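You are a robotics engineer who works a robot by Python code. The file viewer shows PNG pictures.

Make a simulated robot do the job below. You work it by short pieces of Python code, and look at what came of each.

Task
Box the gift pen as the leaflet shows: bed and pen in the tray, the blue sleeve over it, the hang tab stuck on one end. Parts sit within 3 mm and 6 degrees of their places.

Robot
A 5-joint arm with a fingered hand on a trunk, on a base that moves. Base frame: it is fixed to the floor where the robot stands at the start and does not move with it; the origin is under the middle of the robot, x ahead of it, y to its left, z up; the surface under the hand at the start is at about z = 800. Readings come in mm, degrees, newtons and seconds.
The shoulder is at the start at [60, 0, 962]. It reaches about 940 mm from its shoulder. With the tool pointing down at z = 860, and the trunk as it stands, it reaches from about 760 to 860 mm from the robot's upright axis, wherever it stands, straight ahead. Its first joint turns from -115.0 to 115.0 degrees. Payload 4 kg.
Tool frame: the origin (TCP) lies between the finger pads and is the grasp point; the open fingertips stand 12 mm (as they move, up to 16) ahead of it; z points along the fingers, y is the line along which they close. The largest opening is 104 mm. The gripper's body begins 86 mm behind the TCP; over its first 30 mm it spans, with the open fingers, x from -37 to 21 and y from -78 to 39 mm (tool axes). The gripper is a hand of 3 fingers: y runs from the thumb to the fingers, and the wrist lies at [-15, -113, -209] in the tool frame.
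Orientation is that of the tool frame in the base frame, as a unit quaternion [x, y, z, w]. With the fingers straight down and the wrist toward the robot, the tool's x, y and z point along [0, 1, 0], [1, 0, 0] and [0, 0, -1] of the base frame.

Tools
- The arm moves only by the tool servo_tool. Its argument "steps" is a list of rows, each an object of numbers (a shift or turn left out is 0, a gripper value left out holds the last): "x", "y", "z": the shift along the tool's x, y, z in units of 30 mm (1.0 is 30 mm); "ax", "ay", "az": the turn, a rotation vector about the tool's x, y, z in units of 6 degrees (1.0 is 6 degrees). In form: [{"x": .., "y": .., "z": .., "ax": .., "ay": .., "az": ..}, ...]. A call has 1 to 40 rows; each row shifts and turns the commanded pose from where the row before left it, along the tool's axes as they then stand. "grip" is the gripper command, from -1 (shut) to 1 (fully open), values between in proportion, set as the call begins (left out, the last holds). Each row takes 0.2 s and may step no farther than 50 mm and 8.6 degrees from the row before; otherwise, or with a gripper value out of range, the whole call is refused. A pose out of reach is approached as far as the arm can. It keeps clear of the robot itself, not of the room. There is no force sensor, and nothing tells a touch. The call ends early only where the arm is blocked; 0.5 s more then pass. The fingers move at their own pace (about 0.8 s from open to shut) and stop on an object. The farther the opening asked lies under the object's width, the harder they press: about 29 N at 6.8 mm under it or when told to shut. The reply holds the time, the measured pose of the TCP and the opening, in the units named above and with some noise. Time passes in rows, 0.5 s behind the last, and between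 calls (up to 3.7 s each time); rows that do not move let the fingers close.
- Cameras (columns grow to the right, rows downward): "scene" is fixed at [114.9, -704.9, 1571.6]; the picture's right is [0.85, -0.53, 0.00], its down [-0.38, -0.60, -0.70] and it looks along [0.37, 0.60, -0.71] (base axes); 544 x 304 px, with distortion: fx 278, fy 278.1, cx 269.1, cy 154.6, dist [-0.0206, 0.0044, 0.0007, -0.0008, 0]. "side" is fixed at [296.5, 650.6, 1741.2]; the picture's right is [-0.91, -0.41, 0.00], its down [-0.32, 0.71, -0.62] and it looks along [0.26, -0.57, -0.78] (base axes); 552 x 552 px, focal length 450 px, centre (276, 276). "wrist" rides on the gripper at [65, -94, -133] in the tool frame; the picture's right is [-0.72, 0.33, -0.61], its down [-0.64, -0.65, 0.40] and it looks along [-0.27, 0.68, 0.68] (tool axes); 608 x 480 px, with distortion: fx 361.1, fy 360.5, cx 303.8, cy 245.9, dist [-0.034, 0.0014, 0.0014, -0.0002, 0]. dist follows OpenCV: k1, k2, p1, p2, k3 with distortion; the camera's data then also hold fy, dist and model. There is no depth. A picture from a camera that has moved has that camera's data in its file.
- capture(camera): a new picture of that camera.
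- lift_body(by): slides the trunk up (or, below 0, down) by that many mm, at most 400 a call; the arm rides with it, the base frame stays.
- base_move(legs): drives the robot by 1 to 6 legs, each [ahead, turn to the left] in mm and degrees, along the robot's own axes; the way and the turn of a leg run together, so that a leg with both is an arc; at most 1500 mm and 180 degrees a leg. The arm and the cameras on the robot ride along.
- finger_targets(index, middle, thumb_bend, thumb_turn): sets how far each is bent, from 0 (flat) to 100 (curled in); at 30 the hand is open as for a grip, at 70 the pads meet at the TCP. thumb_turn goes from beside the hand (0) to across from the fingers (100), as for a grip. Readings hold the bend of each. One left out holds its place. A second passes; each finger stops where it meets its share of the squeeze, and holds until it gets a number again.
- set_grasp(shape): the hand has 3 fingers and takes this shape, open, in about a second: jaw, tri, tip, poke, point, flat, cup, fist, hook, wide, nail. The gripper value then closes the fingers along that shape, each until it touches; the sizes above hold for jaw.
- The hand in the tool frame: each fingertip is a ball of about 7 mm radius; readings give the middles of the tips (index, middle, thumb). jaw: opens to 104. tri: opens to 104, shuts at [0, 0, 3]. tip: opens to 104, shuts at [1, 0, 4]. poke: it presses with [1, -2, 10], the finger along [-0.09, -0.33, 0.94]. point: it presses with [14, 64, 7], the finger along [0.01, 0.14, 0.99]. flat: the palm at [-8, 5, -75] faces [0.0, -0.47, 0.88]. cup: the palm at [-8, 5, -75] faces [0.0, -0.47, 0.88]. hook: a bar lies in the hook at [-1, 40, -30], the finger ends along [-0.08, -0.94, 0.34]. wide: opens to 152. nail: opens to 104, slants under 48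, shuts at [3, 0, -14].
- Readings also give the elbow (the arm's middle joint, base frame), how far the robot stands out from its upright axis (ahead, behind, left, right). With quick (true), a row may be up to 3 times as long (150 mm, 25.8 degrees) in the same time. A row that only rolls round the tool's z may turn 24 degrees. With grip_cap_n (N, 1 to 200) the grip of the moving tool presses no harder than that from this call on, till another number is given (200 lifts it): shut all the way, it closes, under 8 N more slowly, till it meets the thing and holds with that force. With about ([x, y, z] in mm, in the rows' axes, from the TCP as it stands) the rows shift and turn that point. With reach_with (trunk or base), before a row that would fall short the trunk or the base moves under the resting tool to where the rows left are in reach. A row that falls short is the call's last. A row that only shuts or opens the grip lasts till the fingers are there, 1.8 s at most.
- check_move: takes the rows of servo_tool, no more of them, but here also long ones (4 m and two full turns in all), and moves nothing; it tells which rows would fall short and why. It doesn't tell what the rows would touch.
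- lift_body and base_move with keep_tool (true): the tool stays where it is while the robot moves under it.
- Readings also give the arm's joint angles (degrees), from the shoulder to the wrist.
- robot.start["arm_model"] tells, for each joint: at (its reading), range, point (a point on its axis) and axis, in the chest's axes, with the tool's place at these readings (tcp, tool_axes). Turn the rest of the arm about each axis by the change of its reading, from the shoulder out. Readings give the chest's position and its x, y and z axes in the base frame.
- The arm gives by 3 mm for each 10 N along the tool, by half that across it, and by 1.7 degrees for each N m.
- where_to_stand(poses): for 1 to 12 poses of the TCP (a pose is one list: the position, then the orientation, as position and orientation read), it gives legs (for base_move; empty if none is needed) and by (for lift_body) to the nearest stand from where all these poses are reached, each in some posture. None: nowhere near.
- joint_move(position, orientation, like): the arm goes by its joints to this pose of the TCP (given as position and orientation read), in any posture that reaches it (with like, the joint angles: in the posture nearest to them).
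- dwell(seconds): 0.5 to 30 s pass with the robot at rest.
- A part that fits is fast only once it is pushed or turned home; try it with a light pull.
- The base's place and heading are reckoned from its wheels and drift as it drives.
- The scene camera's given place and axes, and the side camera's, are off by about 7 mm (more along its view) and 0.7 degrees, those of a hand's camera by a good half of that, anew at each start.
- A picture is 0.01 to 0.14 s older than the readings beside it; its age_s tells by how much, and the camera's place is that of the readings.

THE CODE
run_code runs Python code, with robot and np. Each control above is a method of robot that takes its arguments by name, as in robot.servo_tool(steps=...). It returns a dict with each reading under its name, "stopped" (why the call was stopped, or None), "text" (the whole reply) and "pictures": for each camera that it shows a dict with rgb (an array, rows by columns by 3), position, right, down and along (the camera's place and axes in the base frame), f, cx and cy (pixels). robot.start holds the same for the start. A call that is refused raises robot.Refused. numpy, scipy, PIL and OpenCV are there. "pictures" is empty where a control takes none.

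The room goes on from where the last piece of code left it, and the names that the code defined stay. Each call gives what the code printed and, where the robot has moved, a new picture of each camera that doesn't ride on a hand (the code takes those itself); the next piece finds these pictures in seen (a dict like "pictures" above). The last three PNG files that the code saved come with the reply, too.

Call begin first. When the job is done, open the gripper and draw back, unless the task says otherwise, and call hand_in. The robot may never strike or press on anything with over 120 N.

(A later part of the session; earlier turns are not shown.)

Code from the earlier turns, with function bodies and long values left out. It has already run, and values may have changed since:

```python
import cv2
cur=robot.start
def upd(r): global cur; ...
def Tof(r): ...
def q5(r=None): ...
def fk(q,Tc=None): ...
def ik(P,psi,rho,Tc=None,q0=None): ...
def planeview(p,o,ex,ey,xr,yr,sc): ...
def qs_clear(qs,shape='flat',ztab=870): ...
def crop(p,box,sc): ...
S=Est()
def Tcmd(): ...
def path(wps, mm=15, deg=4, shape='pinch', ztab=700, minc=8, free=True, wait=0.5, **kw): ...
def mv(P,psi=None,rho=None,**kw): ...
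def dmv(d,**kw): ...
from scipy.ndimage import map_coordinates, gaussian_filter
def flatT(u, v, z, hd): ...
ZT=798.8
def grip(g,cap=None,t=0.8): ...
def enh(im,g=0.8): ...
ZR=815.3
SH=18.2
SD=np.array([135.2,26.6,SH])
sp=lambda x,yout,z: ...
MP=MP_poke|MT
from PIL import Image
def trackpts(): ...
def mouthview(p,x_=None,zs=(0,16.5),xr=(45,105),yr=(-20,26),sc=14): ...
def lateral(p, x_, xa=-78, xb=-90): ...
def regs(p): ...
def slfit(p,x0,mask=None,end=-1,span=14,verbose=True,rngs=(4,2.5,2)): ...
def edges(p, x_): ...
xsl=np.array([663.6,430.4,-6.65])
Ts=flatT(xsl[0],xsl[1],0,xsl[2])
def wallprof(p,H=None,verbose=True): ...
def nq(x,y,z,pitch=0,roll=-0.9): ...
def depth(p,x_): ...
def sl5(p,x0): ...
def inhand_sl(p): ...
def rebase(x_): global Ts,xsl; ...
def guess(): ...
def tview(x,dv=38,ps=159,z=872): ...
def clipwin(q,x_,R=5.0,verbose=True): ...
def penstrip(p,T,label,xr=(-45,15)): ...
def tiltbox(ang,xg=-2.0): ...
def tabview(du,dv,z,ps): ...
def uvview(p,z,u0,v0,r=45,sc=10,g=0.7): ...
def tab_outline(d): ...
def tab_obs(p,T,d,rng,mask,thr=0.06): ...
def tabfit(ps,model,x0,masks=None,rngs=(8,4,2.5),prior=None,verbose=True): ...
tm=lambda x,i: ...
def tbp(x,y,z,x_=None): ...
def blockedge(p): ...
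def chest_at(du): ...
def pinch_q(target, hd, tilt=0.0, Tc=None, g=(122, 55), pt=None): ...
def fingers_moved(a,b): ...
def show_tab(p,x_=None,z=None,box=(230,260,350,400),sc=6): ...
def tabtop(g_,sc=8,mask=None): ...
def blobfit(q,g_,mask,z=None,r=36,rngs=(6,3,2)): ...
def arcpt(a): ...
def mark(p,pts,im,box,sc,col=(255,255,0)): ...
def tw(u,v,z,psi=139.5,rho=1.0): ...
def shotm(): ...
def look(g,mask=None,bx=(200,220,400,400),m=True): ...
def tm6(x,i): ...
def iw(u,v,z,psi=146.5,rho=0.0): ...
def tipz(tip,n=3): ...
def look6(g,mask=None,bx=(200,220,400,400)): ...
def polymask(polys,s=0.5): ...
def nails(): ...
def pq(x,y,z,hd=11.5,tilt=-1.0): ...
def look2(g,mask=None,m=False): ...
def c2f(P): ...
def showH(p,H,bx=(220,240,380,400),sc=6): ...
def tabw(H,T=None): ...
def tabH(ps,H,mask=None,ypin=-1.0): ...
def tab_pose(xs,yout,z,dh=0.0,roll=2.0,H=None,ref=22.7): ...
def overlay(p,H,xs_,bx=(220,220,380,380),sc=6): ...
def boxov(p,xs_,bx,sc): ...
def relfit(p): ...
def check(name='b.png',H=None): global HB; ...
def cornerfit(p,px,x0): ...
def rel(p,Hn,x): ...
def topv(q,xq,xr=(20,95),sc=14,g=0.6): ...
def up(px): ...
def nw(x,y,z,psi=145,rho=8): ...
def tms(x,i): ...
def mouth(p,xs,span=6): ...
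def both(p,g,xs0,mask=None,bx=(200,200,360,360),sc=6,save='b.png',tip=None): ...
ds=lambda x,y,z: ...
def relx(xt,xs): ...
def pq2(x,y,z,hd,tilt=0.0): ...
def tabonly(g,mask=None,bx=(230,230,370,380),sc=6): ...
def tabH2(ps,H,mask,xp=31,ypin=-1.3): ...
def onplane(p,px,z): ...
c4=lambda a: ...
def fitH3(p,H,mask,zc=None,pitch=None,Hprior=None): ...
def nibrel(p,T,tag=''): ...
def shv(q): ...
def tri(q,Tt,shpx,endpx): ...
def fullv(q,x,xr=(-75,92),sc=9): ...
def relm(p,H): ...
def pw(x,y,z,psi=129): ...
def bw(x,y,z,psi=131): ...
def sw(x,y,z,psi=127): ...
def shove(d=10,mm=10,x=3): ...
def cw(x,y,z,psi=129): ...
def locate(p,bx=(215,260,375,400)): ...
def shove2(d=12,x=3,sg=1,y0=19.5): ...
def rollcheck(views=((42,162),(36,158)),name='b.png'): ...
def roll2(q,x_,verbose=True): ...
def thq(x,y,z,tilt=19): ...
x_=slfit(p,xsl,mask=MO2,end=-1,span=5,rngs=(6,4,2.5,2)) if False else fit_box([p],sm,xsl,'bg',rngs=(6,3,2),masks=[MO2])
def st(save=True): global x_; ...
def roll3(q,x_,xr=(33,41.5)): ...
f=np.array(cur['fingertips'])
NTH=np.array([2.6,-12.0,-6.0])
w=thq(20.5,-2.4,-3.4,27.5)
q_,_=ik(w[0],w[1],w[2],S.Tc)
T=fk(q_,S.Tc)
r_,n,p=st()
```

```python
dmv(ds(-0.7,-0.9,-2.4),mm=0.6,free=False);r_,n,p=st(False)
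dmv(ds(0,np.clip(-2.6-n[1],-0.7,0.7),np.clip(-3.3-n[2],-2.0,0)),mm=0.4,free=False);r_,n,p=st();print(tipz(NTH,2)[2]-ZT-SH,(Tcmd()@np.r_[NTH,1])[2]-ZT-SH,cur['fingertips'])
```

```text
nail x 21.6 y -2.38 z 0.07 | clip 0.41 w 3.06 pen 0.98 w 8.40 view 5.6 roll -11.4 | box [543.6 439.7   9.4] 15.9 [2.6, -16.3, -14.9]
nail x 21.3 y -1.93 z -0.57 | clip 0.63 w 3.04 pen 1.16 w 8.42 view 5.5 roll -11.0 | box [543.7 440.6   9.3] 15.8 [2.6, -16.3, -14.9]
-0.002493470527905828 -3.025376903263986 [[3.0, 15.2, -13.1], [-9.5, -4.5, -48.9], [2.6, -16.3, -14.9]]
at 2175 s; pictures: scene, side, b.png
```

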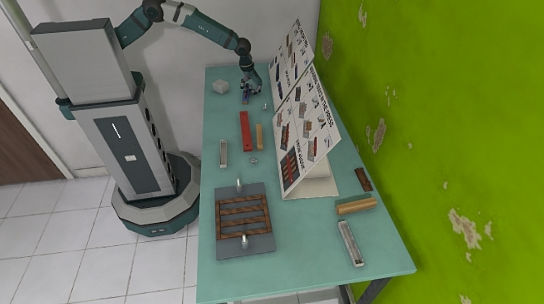

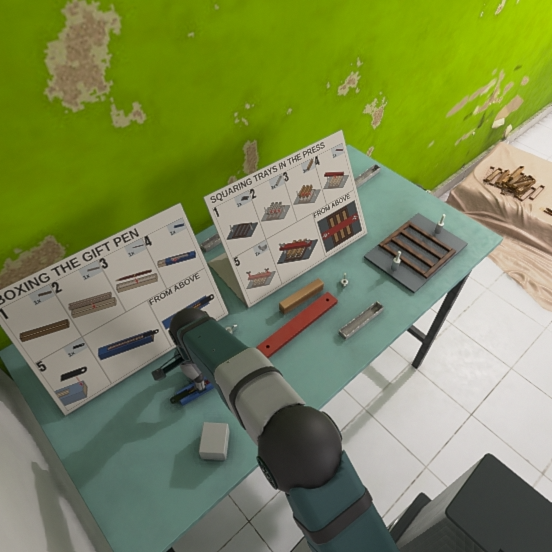

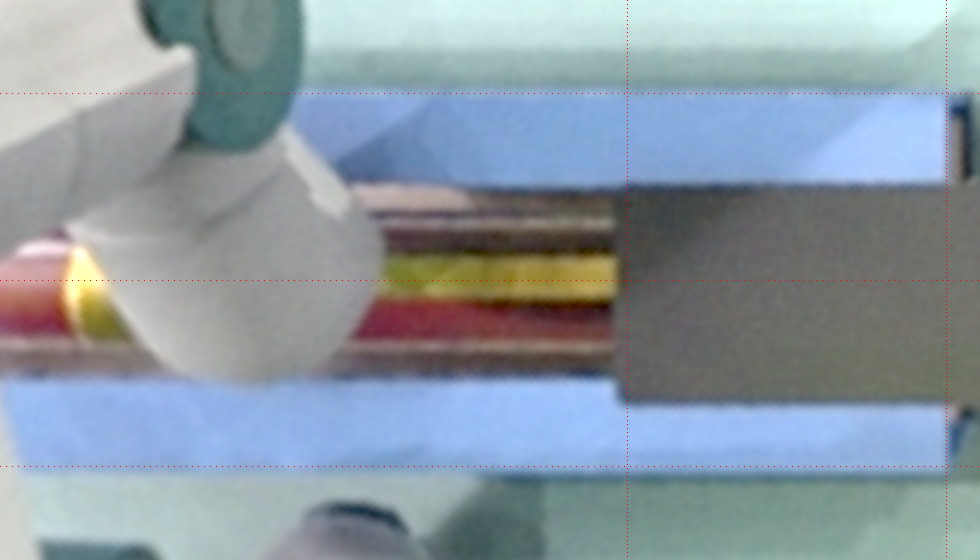

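```python
pa=p;dmv([0,0,2.5],mm=0.6,free=False);r_,n,p=st(False);print(cur['fingertips'],cur['position'],cur['orientation'],cur['joint angles'])
Image.fromarray(enh(crop(pa,(200,200,400,400),5),0.6)).save('a.png')
Image.fromarray(cv2.resize(enh(pa['rgb'],0.7),None,fx=2,fy=2,interpolation=cv2.INTER_CUBIC)).save('b.png')
T=Tof(cur);print('meas tilt',np.degrees(np.arcsin(-T[2,1])),[(np.linalg.inv(Ts)@T@np.r_[v,1])[:3].round(1)-[0,0,ZT] for v in list(nails())+[np.array(f) for f in cur['fingertips']]])
T=fk(q5(),S.Tc);print('fk tilt',np.degrees(np.arcsin(-T[2,1])),[(np.linalg.inv(Ts)@T@np.r_[v,1])[:3].round(1)-[0,0,ZT] for v in list(nails())])
print(robot.start['arm_model'])
```

```text
nail x 21.5 y -3.40 z 0.40 | clip 0.28 w 3.07 pen 0.81 w 8.45 view 5.9 roll -11.3 | box [543.2 440.9   9.5] 17.0 [2.6, -16.3, -14.9]
[[2.4, 16.4, -13.7], [-9.5, -4.5, -48.9], [2.6, -16.3, -14.9]] [636.3, 332.9, 806.3] [0.857, 0.459, -0.107, -0.209] [99.4, 47.6, 0.0, 74.6, 0.0, 47.9, 2.3]
meas tilt 27.150757393166835 [array([ 19.4, -16.9,   6.1]), array([19.6,  4.4, 18.2]), array([ 19.4, -24.8,  12.2]), array([  7.1, -22.2,  53. ]), array([19.5,  3.8, 28.2])]
fk tilt 27.116138405544813 [array([ 20.3, -15.7,   6.6]), array([20.5,  5.6, 18.6])]
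{'at': [-34.37, 20.77, 0.0, 81.27, 0.0, 40.96, -0.01], 'range': [[-112.0, 112.0], [-18.0, 155.0], [0.0, 0.0], [2.0, 147.0], [0.0, 0.0], [-115.0, 115.0], [-172.0, 172.0]], 'point': [[60.0, -0.1, -99.9], [60.0, -0.2, 0.1], [89.8, 20.2, 95.3], [188.1, 87.5, 304.2], [286.2, 154.5, 317.1], [480.9, 287.7, 266.8], [515.6, 311.4, 210.9]], 'axis': [[0.0, 0.0002, -1.0], [-0.5645, 0.8254, 0.0001], [0.0, 0.0, 0.0], [-0.5645, 0.8254, 0.0001], [0.0, 0.0, 0.0], [-0.5645, 0.8254, 0.0001], [0.4969, 0.3399, -0.7985]], 'slides': [False, False, False, False, False, False, False], 'tcp': [566.0, 364.2, 57.6], 'tool_axes': [[-0.5646, 0.8254, 0.0001], [0.8254, 0.5646, 0.0002], [0.0002, 0.0002, -1.0]]}
at 2176 s; pictures: scene, side, a.png, b.png
```

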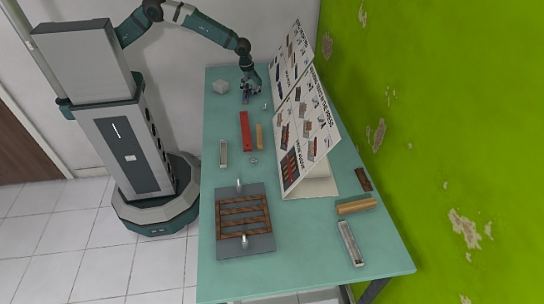

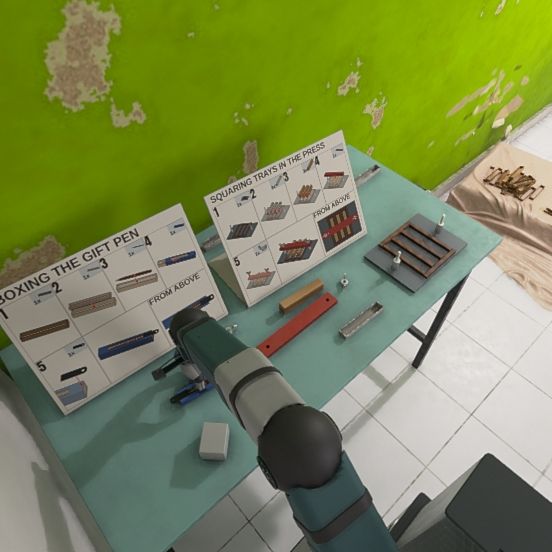

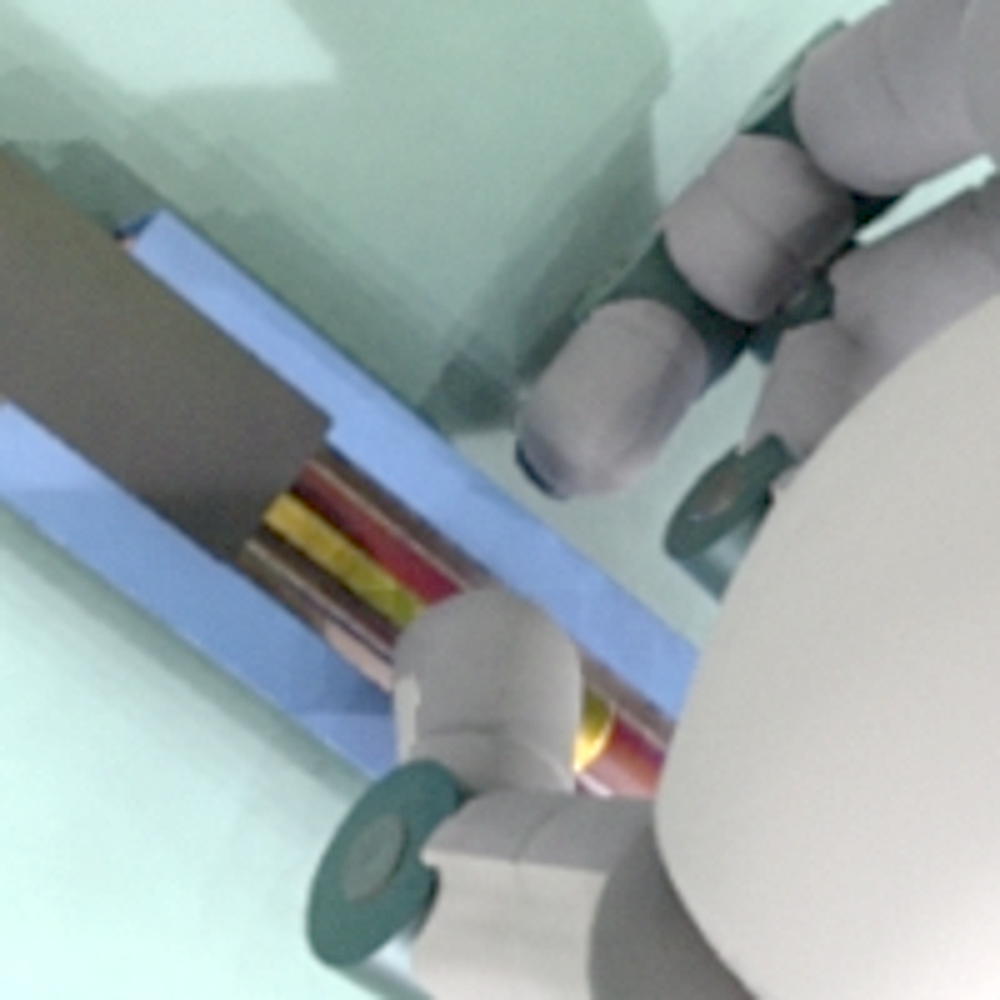

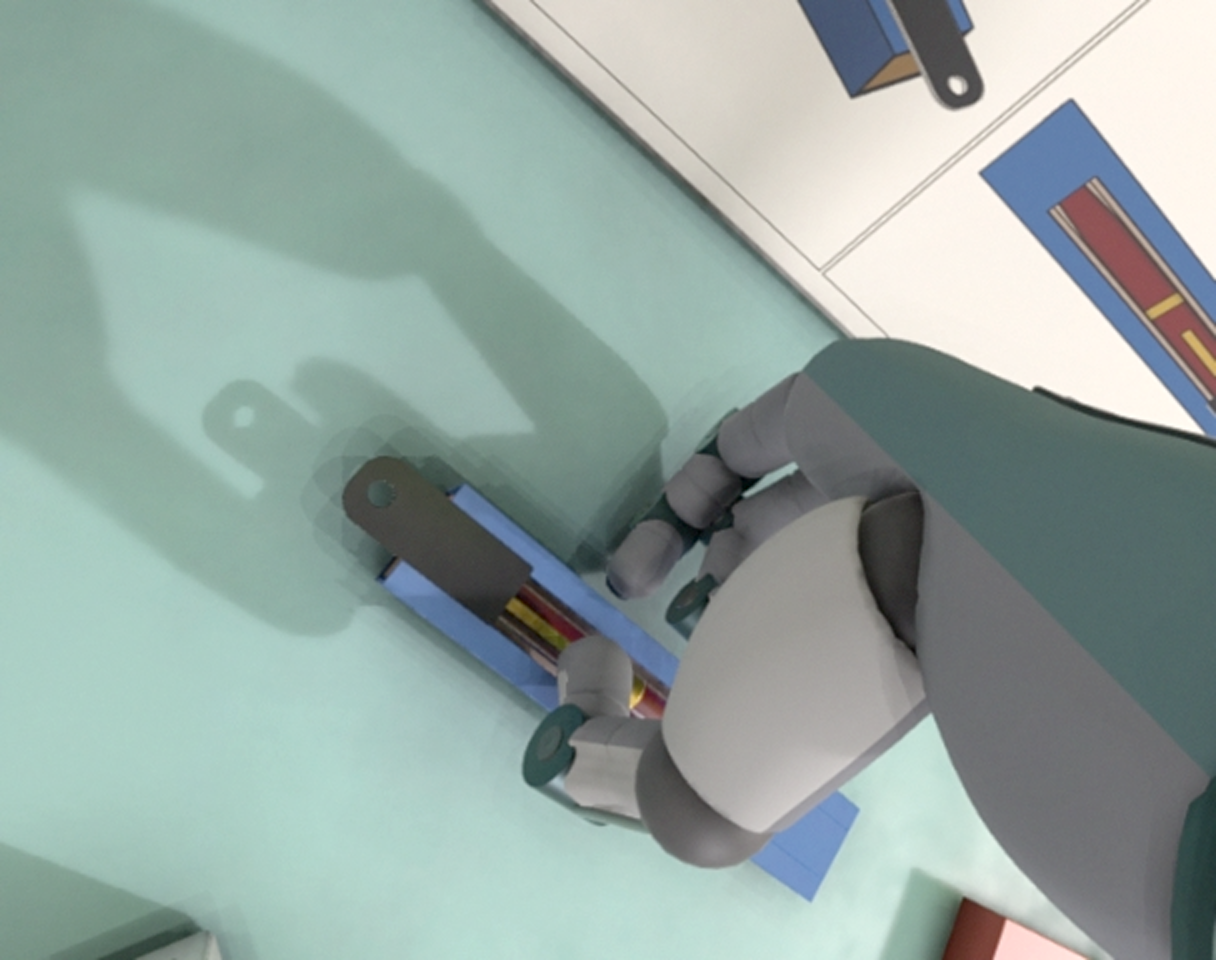

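```python
dmv([0,0,4],mm=1.0);rebase(x_)
path([thq(20.5,-2.2,3,22.5)],mm=3,deg=2);r_,n,p=st(False)
dmv(ds(21-n[0],-2.2-n[1],-0.8-n[2]),mm=0.8,free=False);r_,n,p=st(False)
dmv(ds(0,np.clip(-2.2-n[1],-1,1),np.clip(-3.1-n[2],-2.6,0)),mm=0.4,free=False);r_,n,p=st();print(tipz(NTH,2)[2]-ZT-SH,(Tcmd()@np.r_[NTH,1])[2]-ZT-SH,cur['fingertips'])
```

```text
nail x 21.0 y -0.48 z 2.92 | clip 0.74 w 3.12 pen 0.91 w 8.53 view 9.7 roll -11.4 | box [543.5 440.2   9.5] 16.9 [2.6, -16.3, -14.9]
nail x 20.5 y -2.79 z -0.76 | clip 0.85 w 3.14 pen 0.93 w 8.56 view 10.7 roll -11.4 | box [544.1 439.9   9.4] 16.9 [2.6, -16.3, -14.9]
nail x 20.5 y -2.05 z -2.54 | clip 1.11 w 3.13 pen 1.15 w 8.58 view 10.6 roll -11.0 | box [543.5 440.3   9.4] 17.0 [2.6, -16.3, -14.9]
-2.763502481314003 -3.0622276353825093 [[3.4, 16.4, -14.3], [-9.5, -4.5, -48.9], [1.2, -16.1, -14.1]]
at 2184 s; pictures: scene, side, b.png
```

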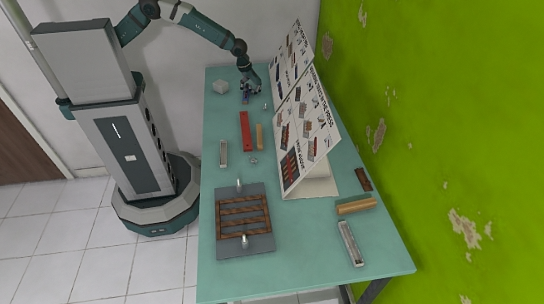

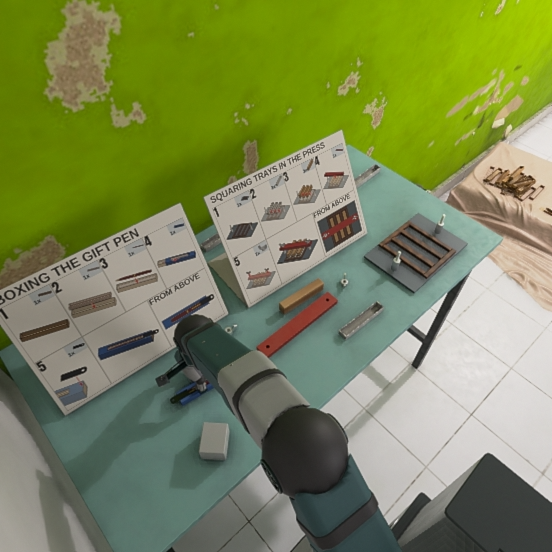

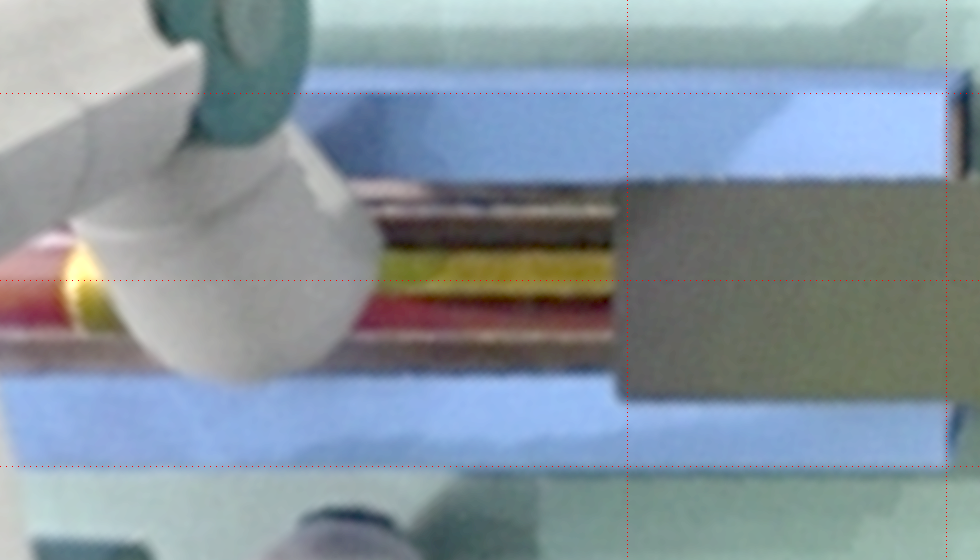

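```python
grip(-0.753,3,1.2);r_,n,p=st()
```

```text
grip -0.753 gap 12.5 [[2.9, 13.1, -14.6], [-9.4, -4.0, -47.0], [3.3, -15.1, -15.3]] [73.0, 93.0, 50.0, 100.0]
nail x 20.1 y -2.84 z -2.09 | clip 0.65 w 3.16 pen 0.94 w 8.53 view 10.7 roll -13.5 | box [544.3 441.9   9.2] 12.5 [3.3, -15.1, -15.3]
at 2186 s; pictures: scene, side, b.png
```

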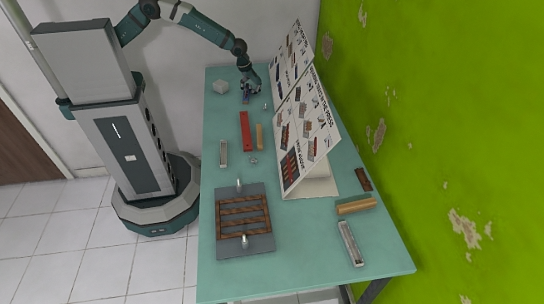

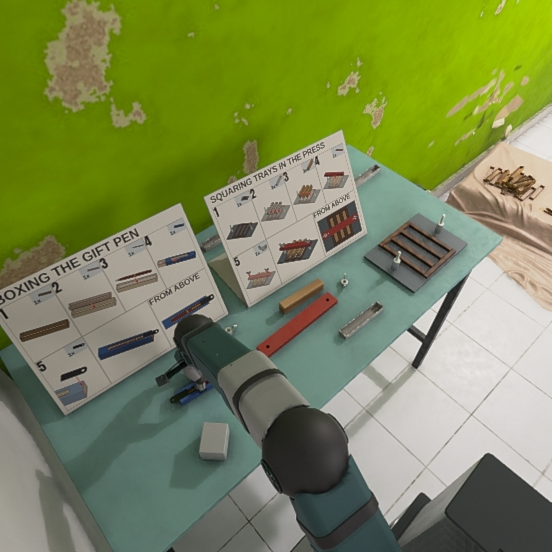

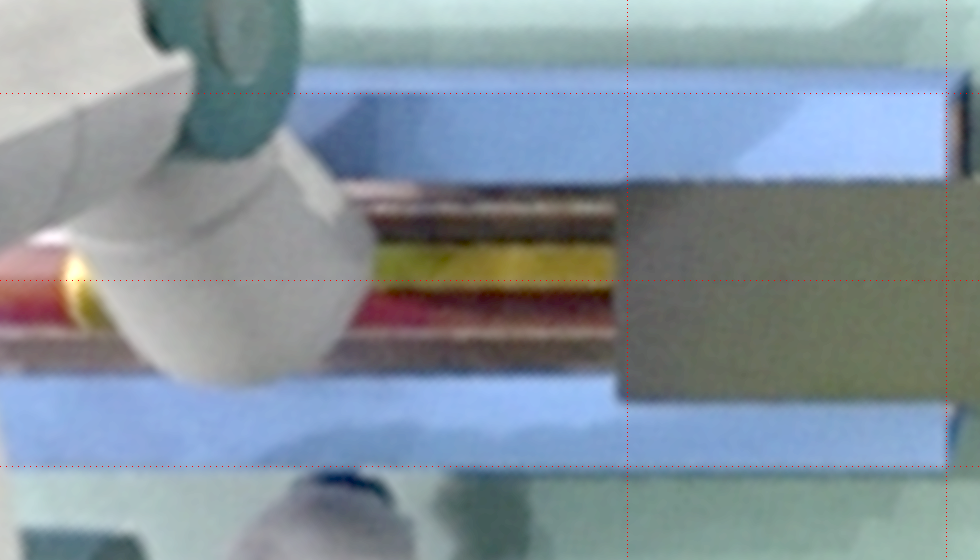

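```python
grip(-0.815,3,1.2);r_,n,p=st()
```

```text
grip -0.815 gap 11.1 [[3.8, 13.1, -13.4], [-8.9, -4.1, -47.4], [2.1, -12.7, -14.4]] [74.0, 93.0, 50.0, 100.0]
nail x 20.0 y -3.57 z -1.70 | clip 1.28 w 3.12 pen 1.24 w 8.58 view 11.0 roll -10.6 | box [544.2 441.3   9.2] 11.1 [2.1, -12.7, -14.4]
at 2188 s; pictures: scene, side, b.png
```

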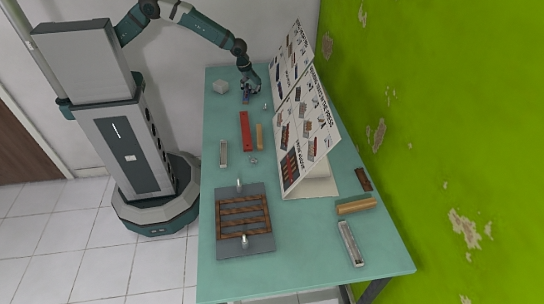

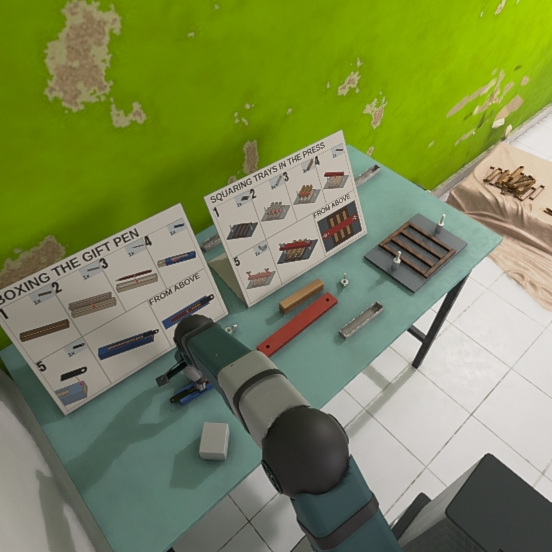

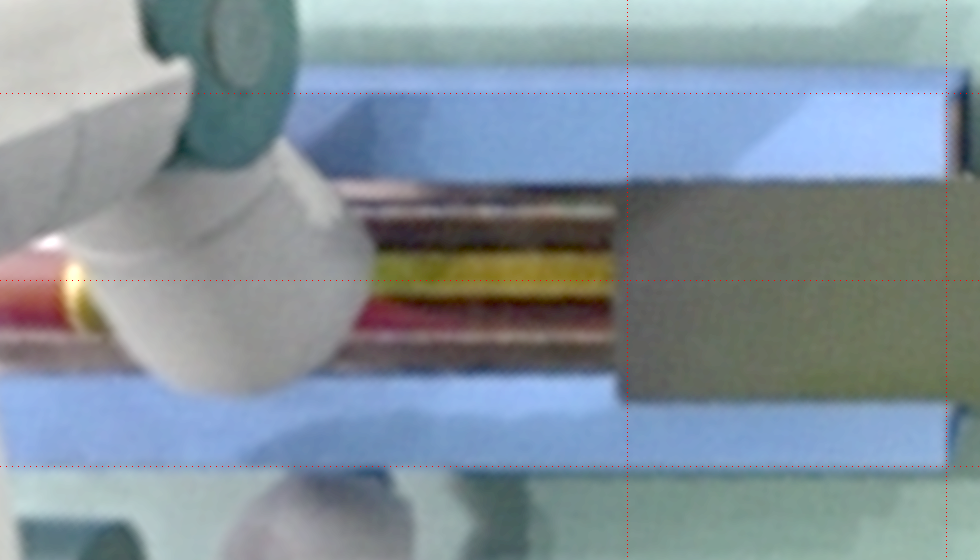

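```python
dmv([0,0,1.0],mm=0.3,free=False,wait=1.2);r_,n,p=st();print(tipz(NTH,2)[2]-ZT-SH,(Tcmd()@np.r_[NTH,1])[2]-ZT-SH,cur['fingertips'])
Image.fromarray(enh(crop(p,(230,260,360,390),7),0.55)).save('a.png')
```

```text
nail x 19.7 y -4.46 z -1.75 | clip 1.45 w 3.05 pen 1.23 w 8.52 view 11.3 roll -9.1 | box [544.5 442.3   9.1] 11.0 [3.1, -11.8, -15.9]
-1.8988295955011374 -2.0622276355530396 [[3.8, 13.1, -13.4], [-8.9, -4.1, -47.4], [1.5, -12.6, -16.2]]
at 2191 s; pictures: scene, side, b.png, a.png
```

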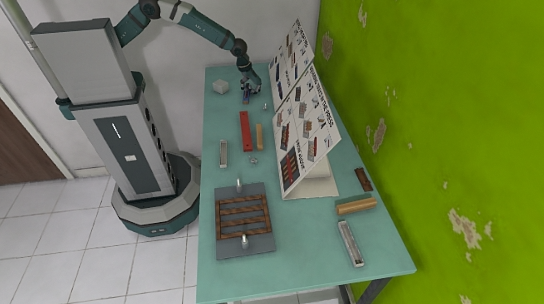

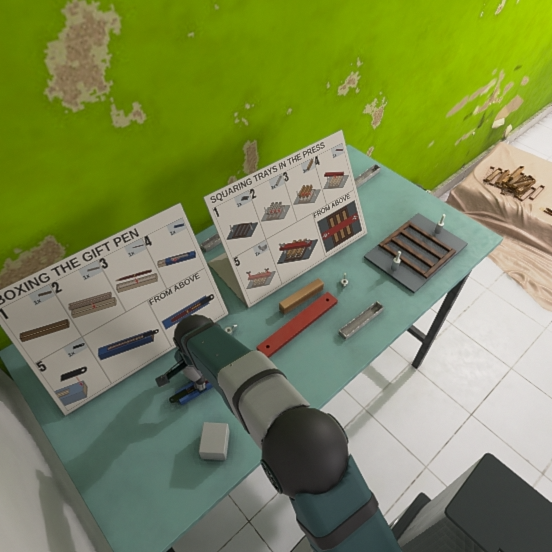

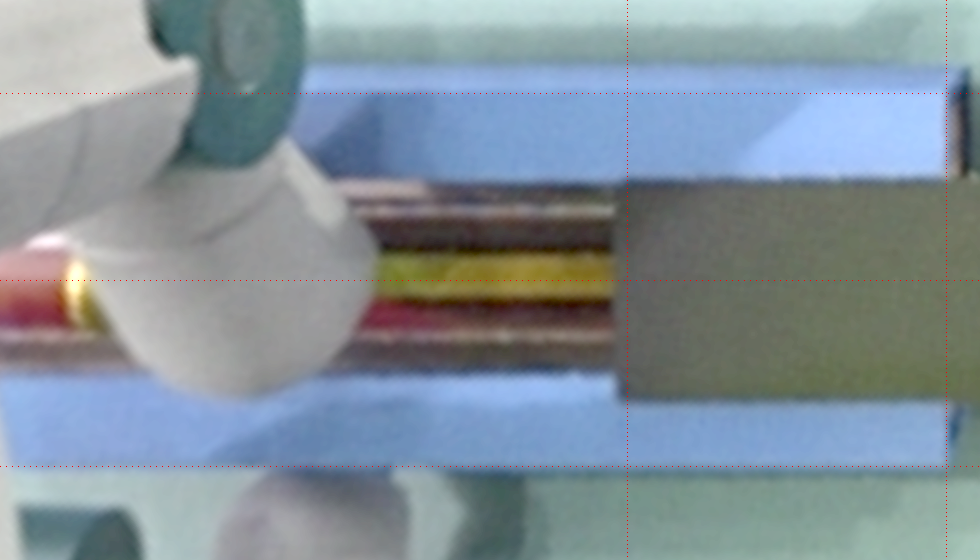

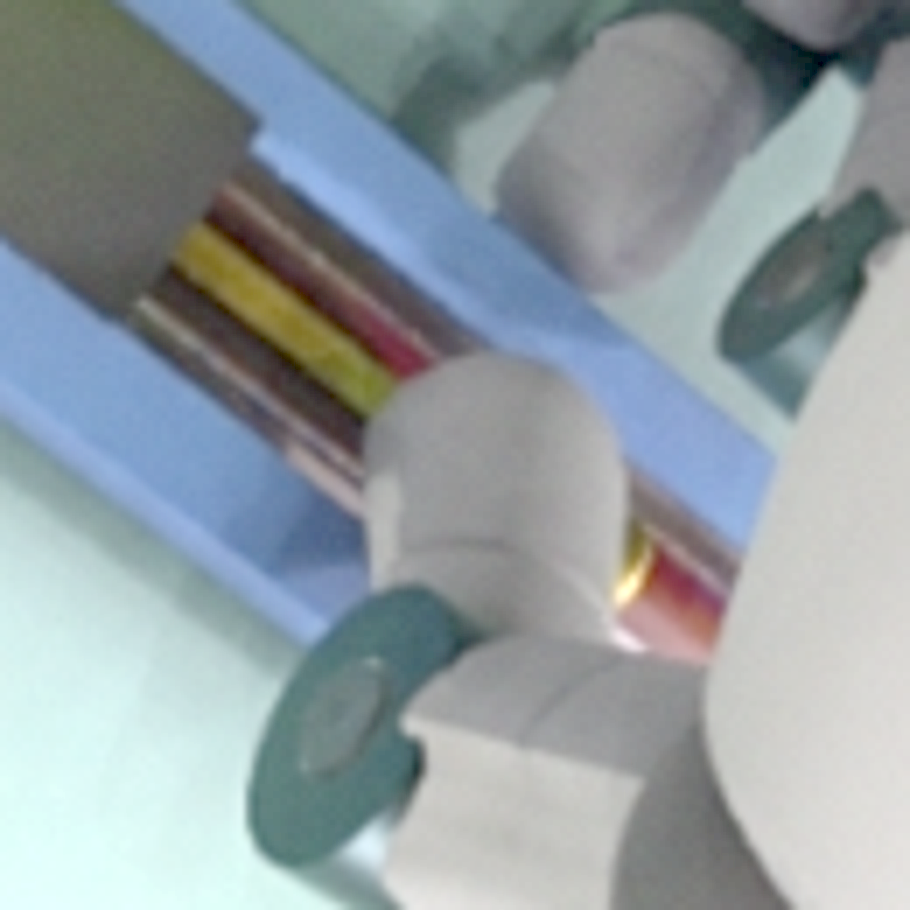

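```python
grip(-0.877,3,1.2);r_,n,p=st()
```

```text
grip -0.877 gap 7.3 [[3.2, 10.0, -14.3], [-7.6, -2.6, -53.3], [1.3, -11.0, -15.6]] [75.0, 97.0, 50.0, 100.0]
nail x 19.5 y -2.84 z -1.75 | clip 0.88 w 3.15 pen 0.97 w 8.61 view 10.5 roll -11.4 | box [544.7 440.9   8.9] 7.3 [1.3, -11.0, -15.6]
at 2193 s; pictures: scene, side, b.png
```

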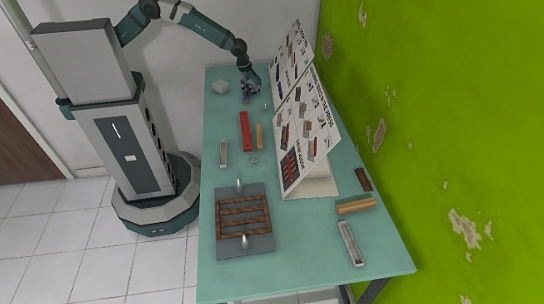

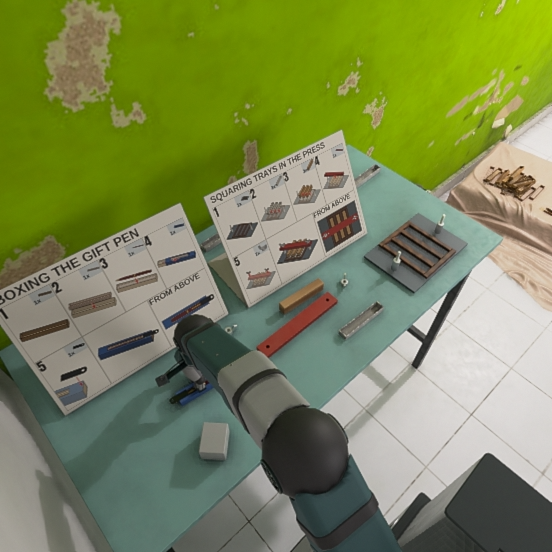

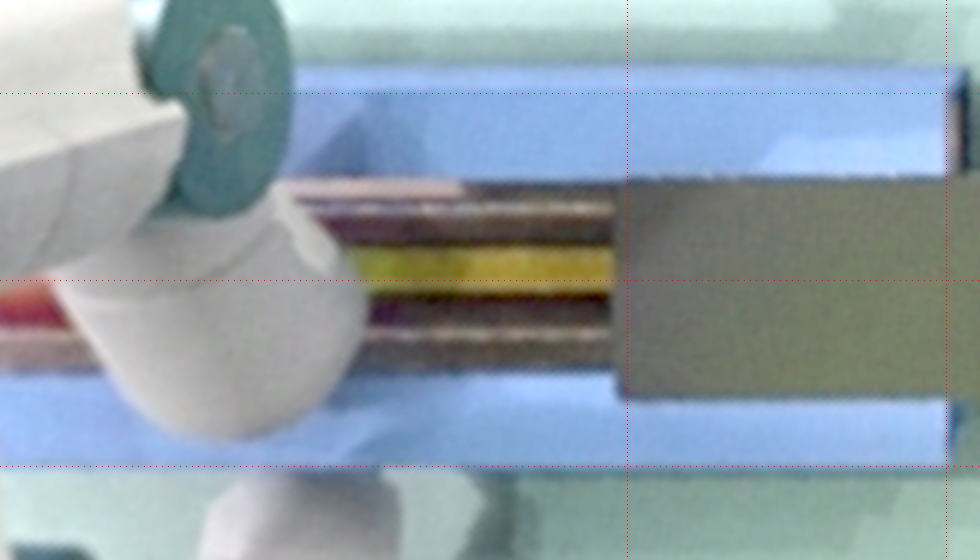

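```python
grip(-0.815,3,0.8)
dmv(ds(0,0.8,3),mm=0.6,wait=0);dmv(ds(0,2,20),mm=3,wait=0);rebase(x_)
mv(sp(10,0,885),155,0,mm=12)
upd(robot.servo_tool(steps=[{}],grip_cap_n=200));upd(robot.set_grasp(shape='flat'));upd(robot.set_grasp(shape='poke'));upd(robot.dwell(seconds=0.5));print(cur['fingertips'])
rollcheck(name='a.png')
shove2(14,sg=-1,y0=25,x=4);rollcheck()
```

```text
grip -0.815 gap 8.2 [[2.5, 10.8, -14.4], [-7.6, -2.6, -53.3], [2.3, -12.1, -15.1]] [74.0, 97.0, 50.0, 100.0]
[[2.3, 1.0, 2.7], [-9.3, -4.1, -46.7], [8.2, -3.1, -39.2]]
big error [ 0.74  0.31 -3.83]
clip -0.46 w 2.98 | pen [[0.81, 8.59, 0.8], [0.79, 8.5, 0.75], [0.76, 8.53, 0.7]] view 0.4 roll -13.4 band x 4.3
clip 0.32 w 3.04 | pen [[1.09, 8.42, 1.05], [1.14, 8.37, 1.1], [1.2, 8.38, 1.1]] view 4.9 roll -13.0 band x 3.8
sleeve [542.6 440.5   8.7]
clip -0.30 w 2.92 | pen [[0.96, 8.36, 0.9], [0.86, 8.32, 0.85], [0.72, 8.33, 0.7]] view 1.2 roll -13.7 band x 3.3
clip -0.13 w 2.93 | pen [[0.65, 8.39, 0.6], [0.6, 8.31, 0.6], [0.52, 8.31, 0.55]] view 5.7 roll -13.4 band x 3.5
sleeve [542.3 451.8  11. ]
at 2219 s; pictures: scene, side, a.png, b.png
```

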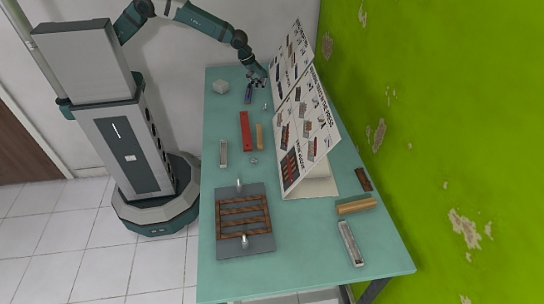

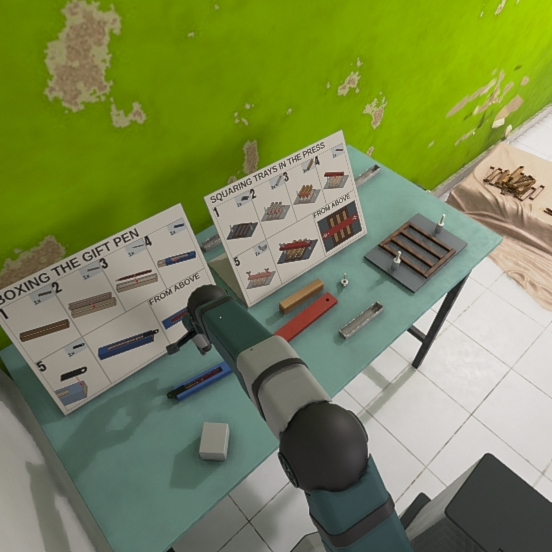

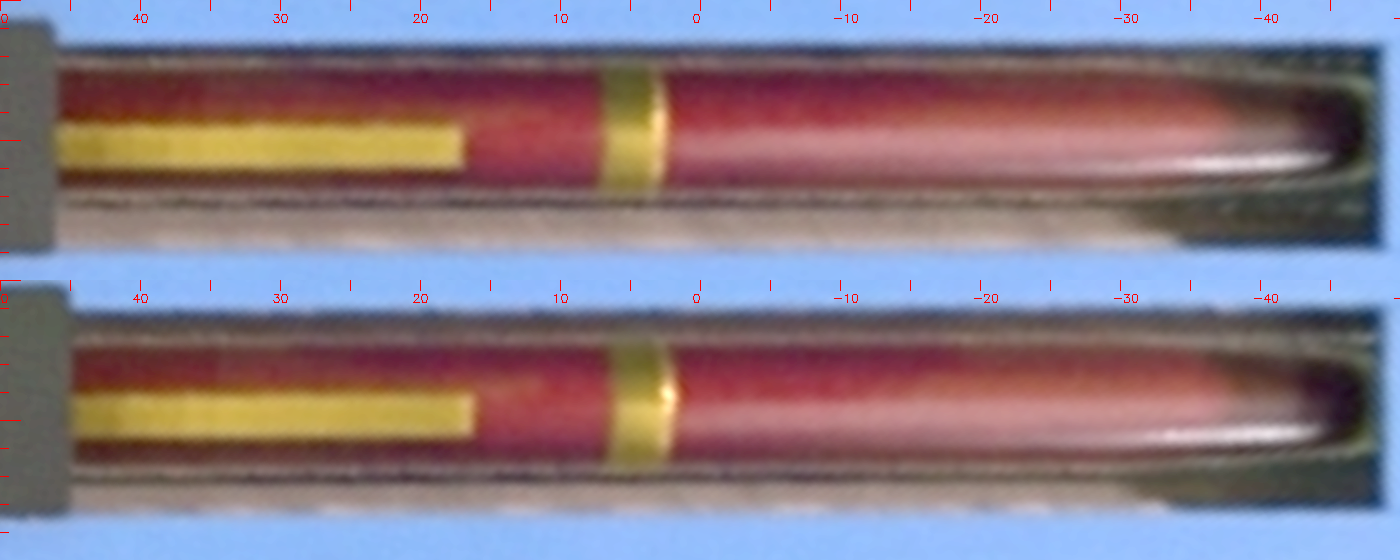

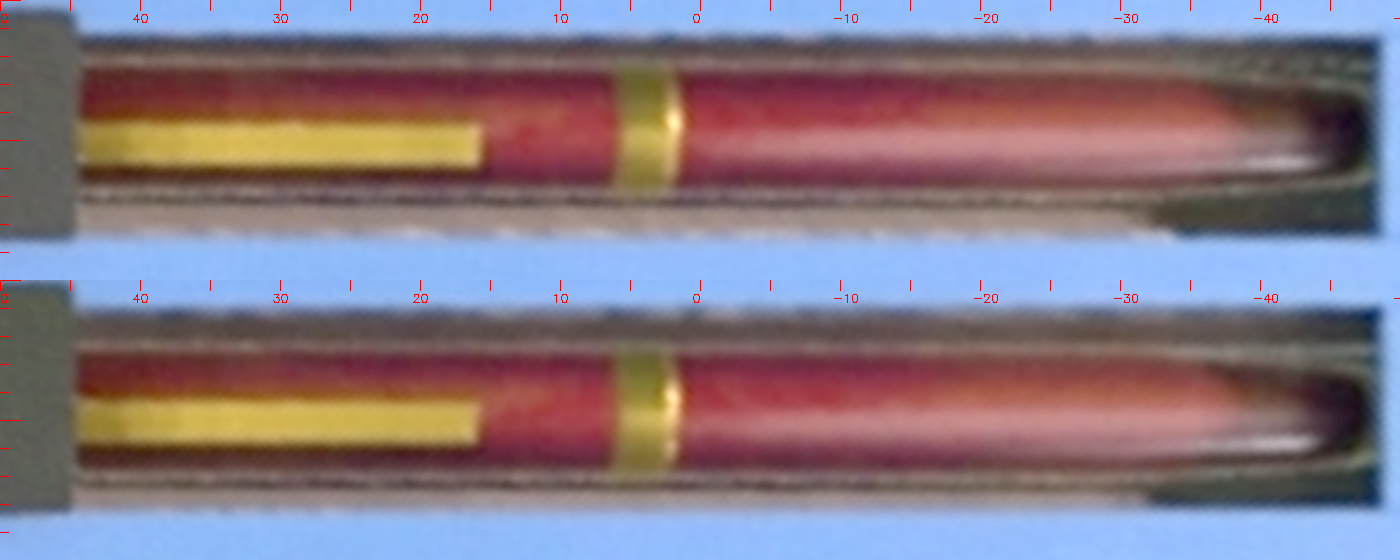

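```python
path([cw(24,0,25,140),cw(24,0,2.5,140)],mm=8,shape='poke')
p=shotm();x_,yb_=locate(p);dy=np.clip(-0.7-yb_,-1.5,1.5)
for z in (-1.5,-3.0,-4.2,-5.2):
    path([cw(24,dy,z,140)],mm=0.7,shape='poke',free=False);p=shotm();x_,yb_=locate(p)
pg=[p];Image.fromarray(fullv(p,x_,xr=(0,90),sc=14)).save('b.png')
```

```text
sleeve [542.94 452.24  11.09] ball x 23.4 yout -1.02 bottom z 2.17 [2.3, 1.0, 2.7]
sleeve [541.98 452.93  11.09] ball x 24.4 yout -1.03 bottom z -1.82 [2.3, 1.0, 2.7]
sleeve [541.34 453.08  11.03] ball x 25.0 yout -1.28 bottom z -1.97 [1.8, -0.6, 2.8]
sleeve [542.05 453.09  11.29] ball x 24.4 yout -1.22 bottom z -2.43 [1.6, 1.2, 3.9]
sleeve [543.06 452.86  11.25] ball x 23.9 yout -0.14 bottom z -3.04 [2.1, -0.5, 3.1]
at 2228 s; pictures: scene, side, b.png
```

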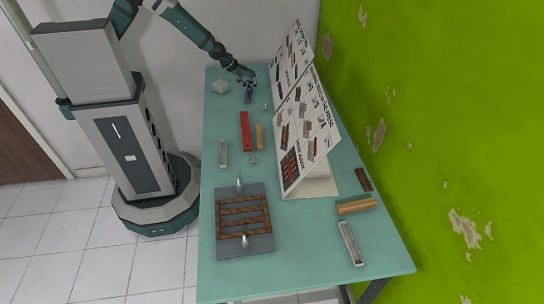

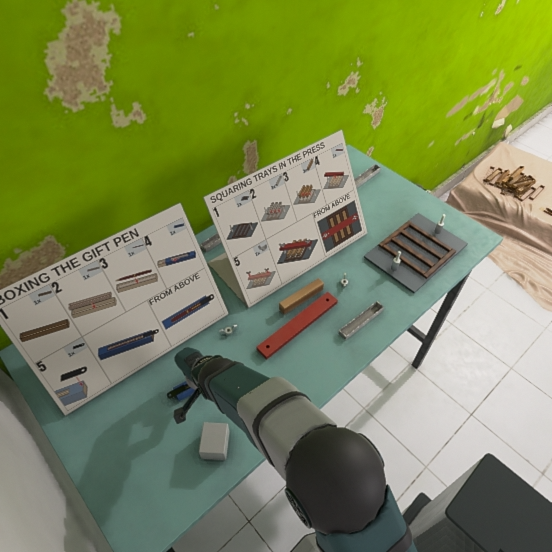

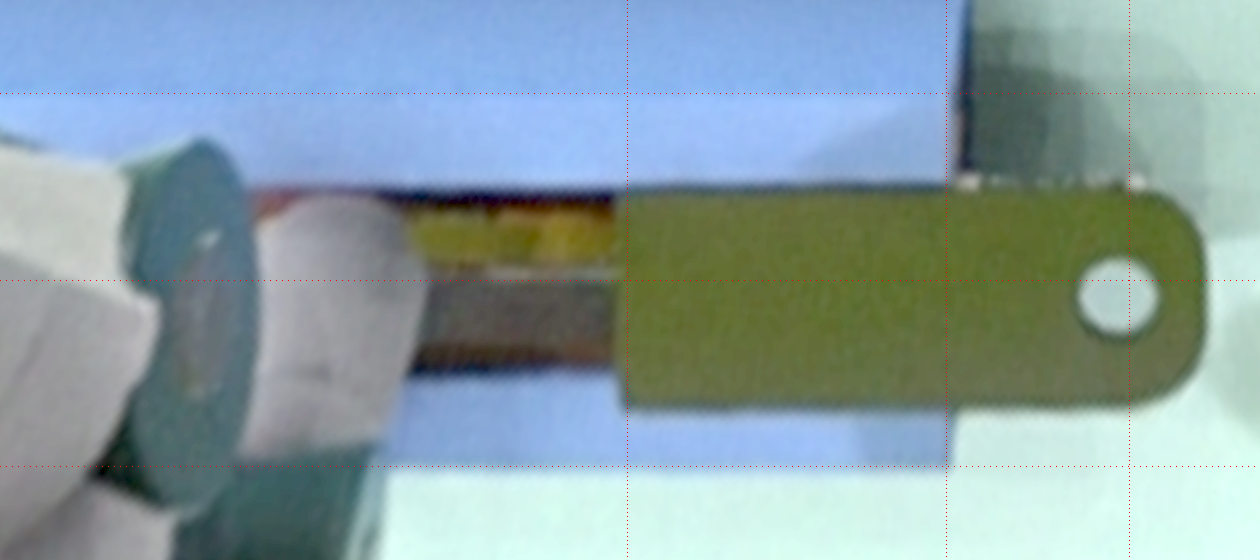

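```python
path([cw(24,dy,-4.5,140)],mm=0.5,shape='poke',free=False)
ims=[]
for ps_ in (135,130):
    path([cw(24,dy,-4.5,ps_)],mm=0.5,deg=1.0,shape='poke',free=False);p=shotm();x_,yb_=locate(p);ims.append(enh(crop(p,(180,240,330,380),4),0.6))
path([cw(24,dy,-1,130)],mm=0.4,shape='poke',wait=0);path([cw(24,dy,25,130)],mm=5,shape='poke')
Image.fromarray(np.hstack(ims)).save('a.png')
rollcheck()
```

```text
sleeve [542.74 454.2   10.16] ball x 24.1 yout -1.88 bottom z -3.03 [2.1, 1.0, 2.8]
sleeve [541.24 456.37   9.4 ] ball x 25.0 yout -2.58 bottom z -3.33 [2.4, 0.2, 3.8]
clip 0.20 w 2.97 | pen [[1.3, 8.34, 1.25], [1.19, 8.28, 1.1], [1.04, 8.3, 1.0]] view 1.7 roll -12.4 band x 3.4
clip 0.34 w 3.00 | pen [[0.94, 8.39, 0.85], [0.89, 8.3, 0.85], [0.79, 8.32, 0.75]] view 6.3 roll -12.2 band x 3.4
sleeve [540.9 454.7  10.1]
at 2241 s; pictures: scene, side, a.png, b.png
```

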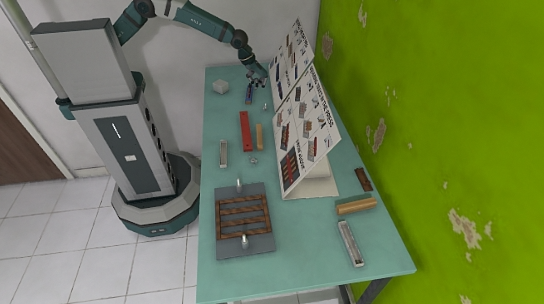

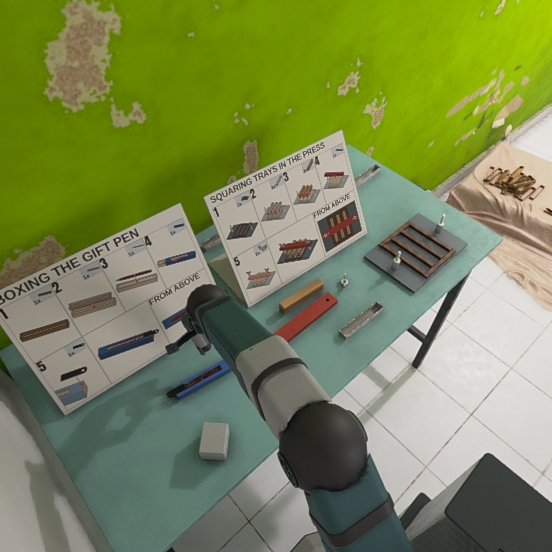

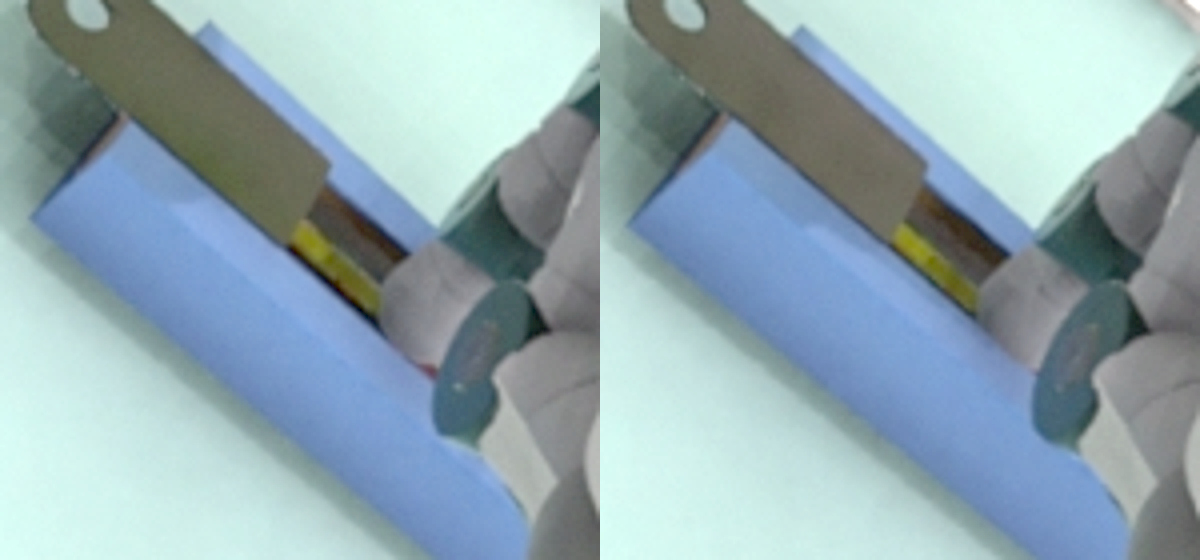

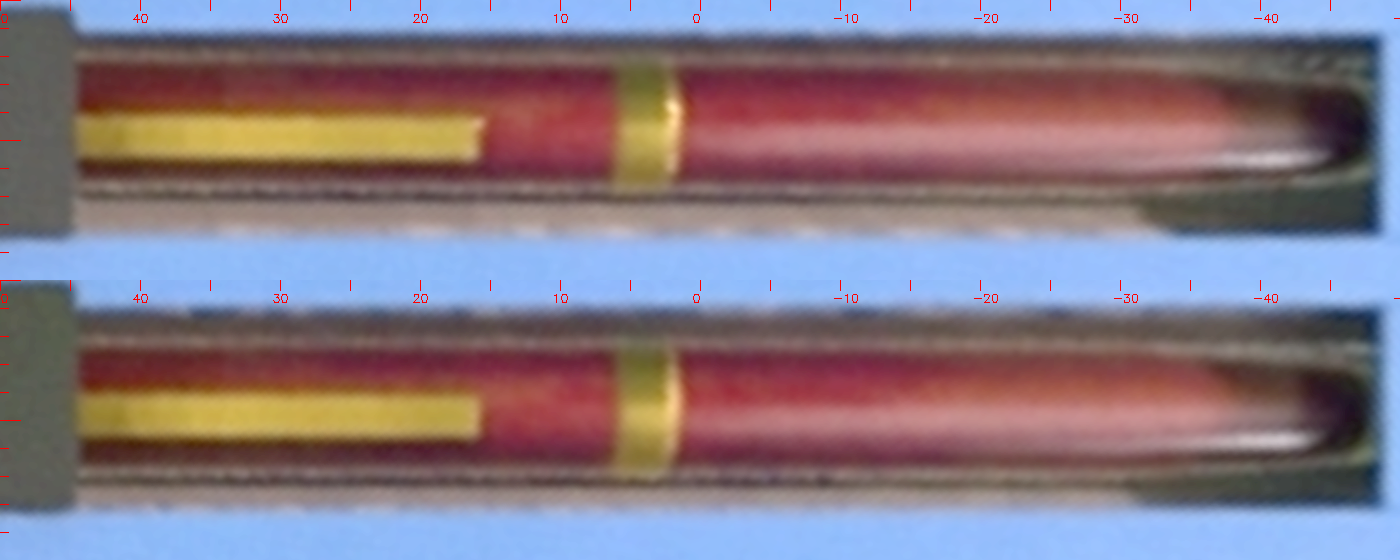

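```python
qs=[];ims=[]
for x,dv,ps_,z in ((-85,42,162,858),(-85,20,150,862)):
    q=tview(x,dv,ps_,z);x_=slfit(q,xsl,mask=MP,end=-1,span=5,rngs=(6,4,2.5,2));qs.append((q,x_))
    T=flatT(x_[0],x_[1],ZR-7.1,x_[2]);im=planeview(q,T[:3,3],-T[:3,0],-T[:3,1],(0,52),(-9,9),26).astype(float);im=(np.clip(im/np.percentile(im[100:-100],97),0,1)**0.6*255).astype(np.uint8);ims.append(im)
    print((np.linalg.inv(T)@np.r_[q['position'],1]).round(1))
Image.fromarray(np.vstack(ims)).save('b.png')
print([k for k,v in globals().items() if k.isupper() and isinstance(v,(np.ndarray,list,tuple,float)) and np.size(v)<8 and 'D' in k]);print(SD)
```

```text
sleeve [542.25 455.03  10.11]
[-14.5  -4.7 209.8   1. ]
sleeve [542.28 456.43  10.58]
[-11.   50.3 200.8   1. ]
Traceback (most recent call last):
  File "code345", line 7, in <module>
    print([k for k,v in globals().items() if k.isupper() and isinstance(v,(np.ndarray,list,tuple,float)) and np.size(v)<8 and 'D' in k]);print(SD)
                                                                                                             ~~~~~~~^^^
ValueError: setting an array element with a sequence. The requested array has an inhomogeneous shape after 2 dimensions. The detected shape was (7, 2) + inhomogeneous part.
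at 2245 s; pictures: scene, side, b.png
```

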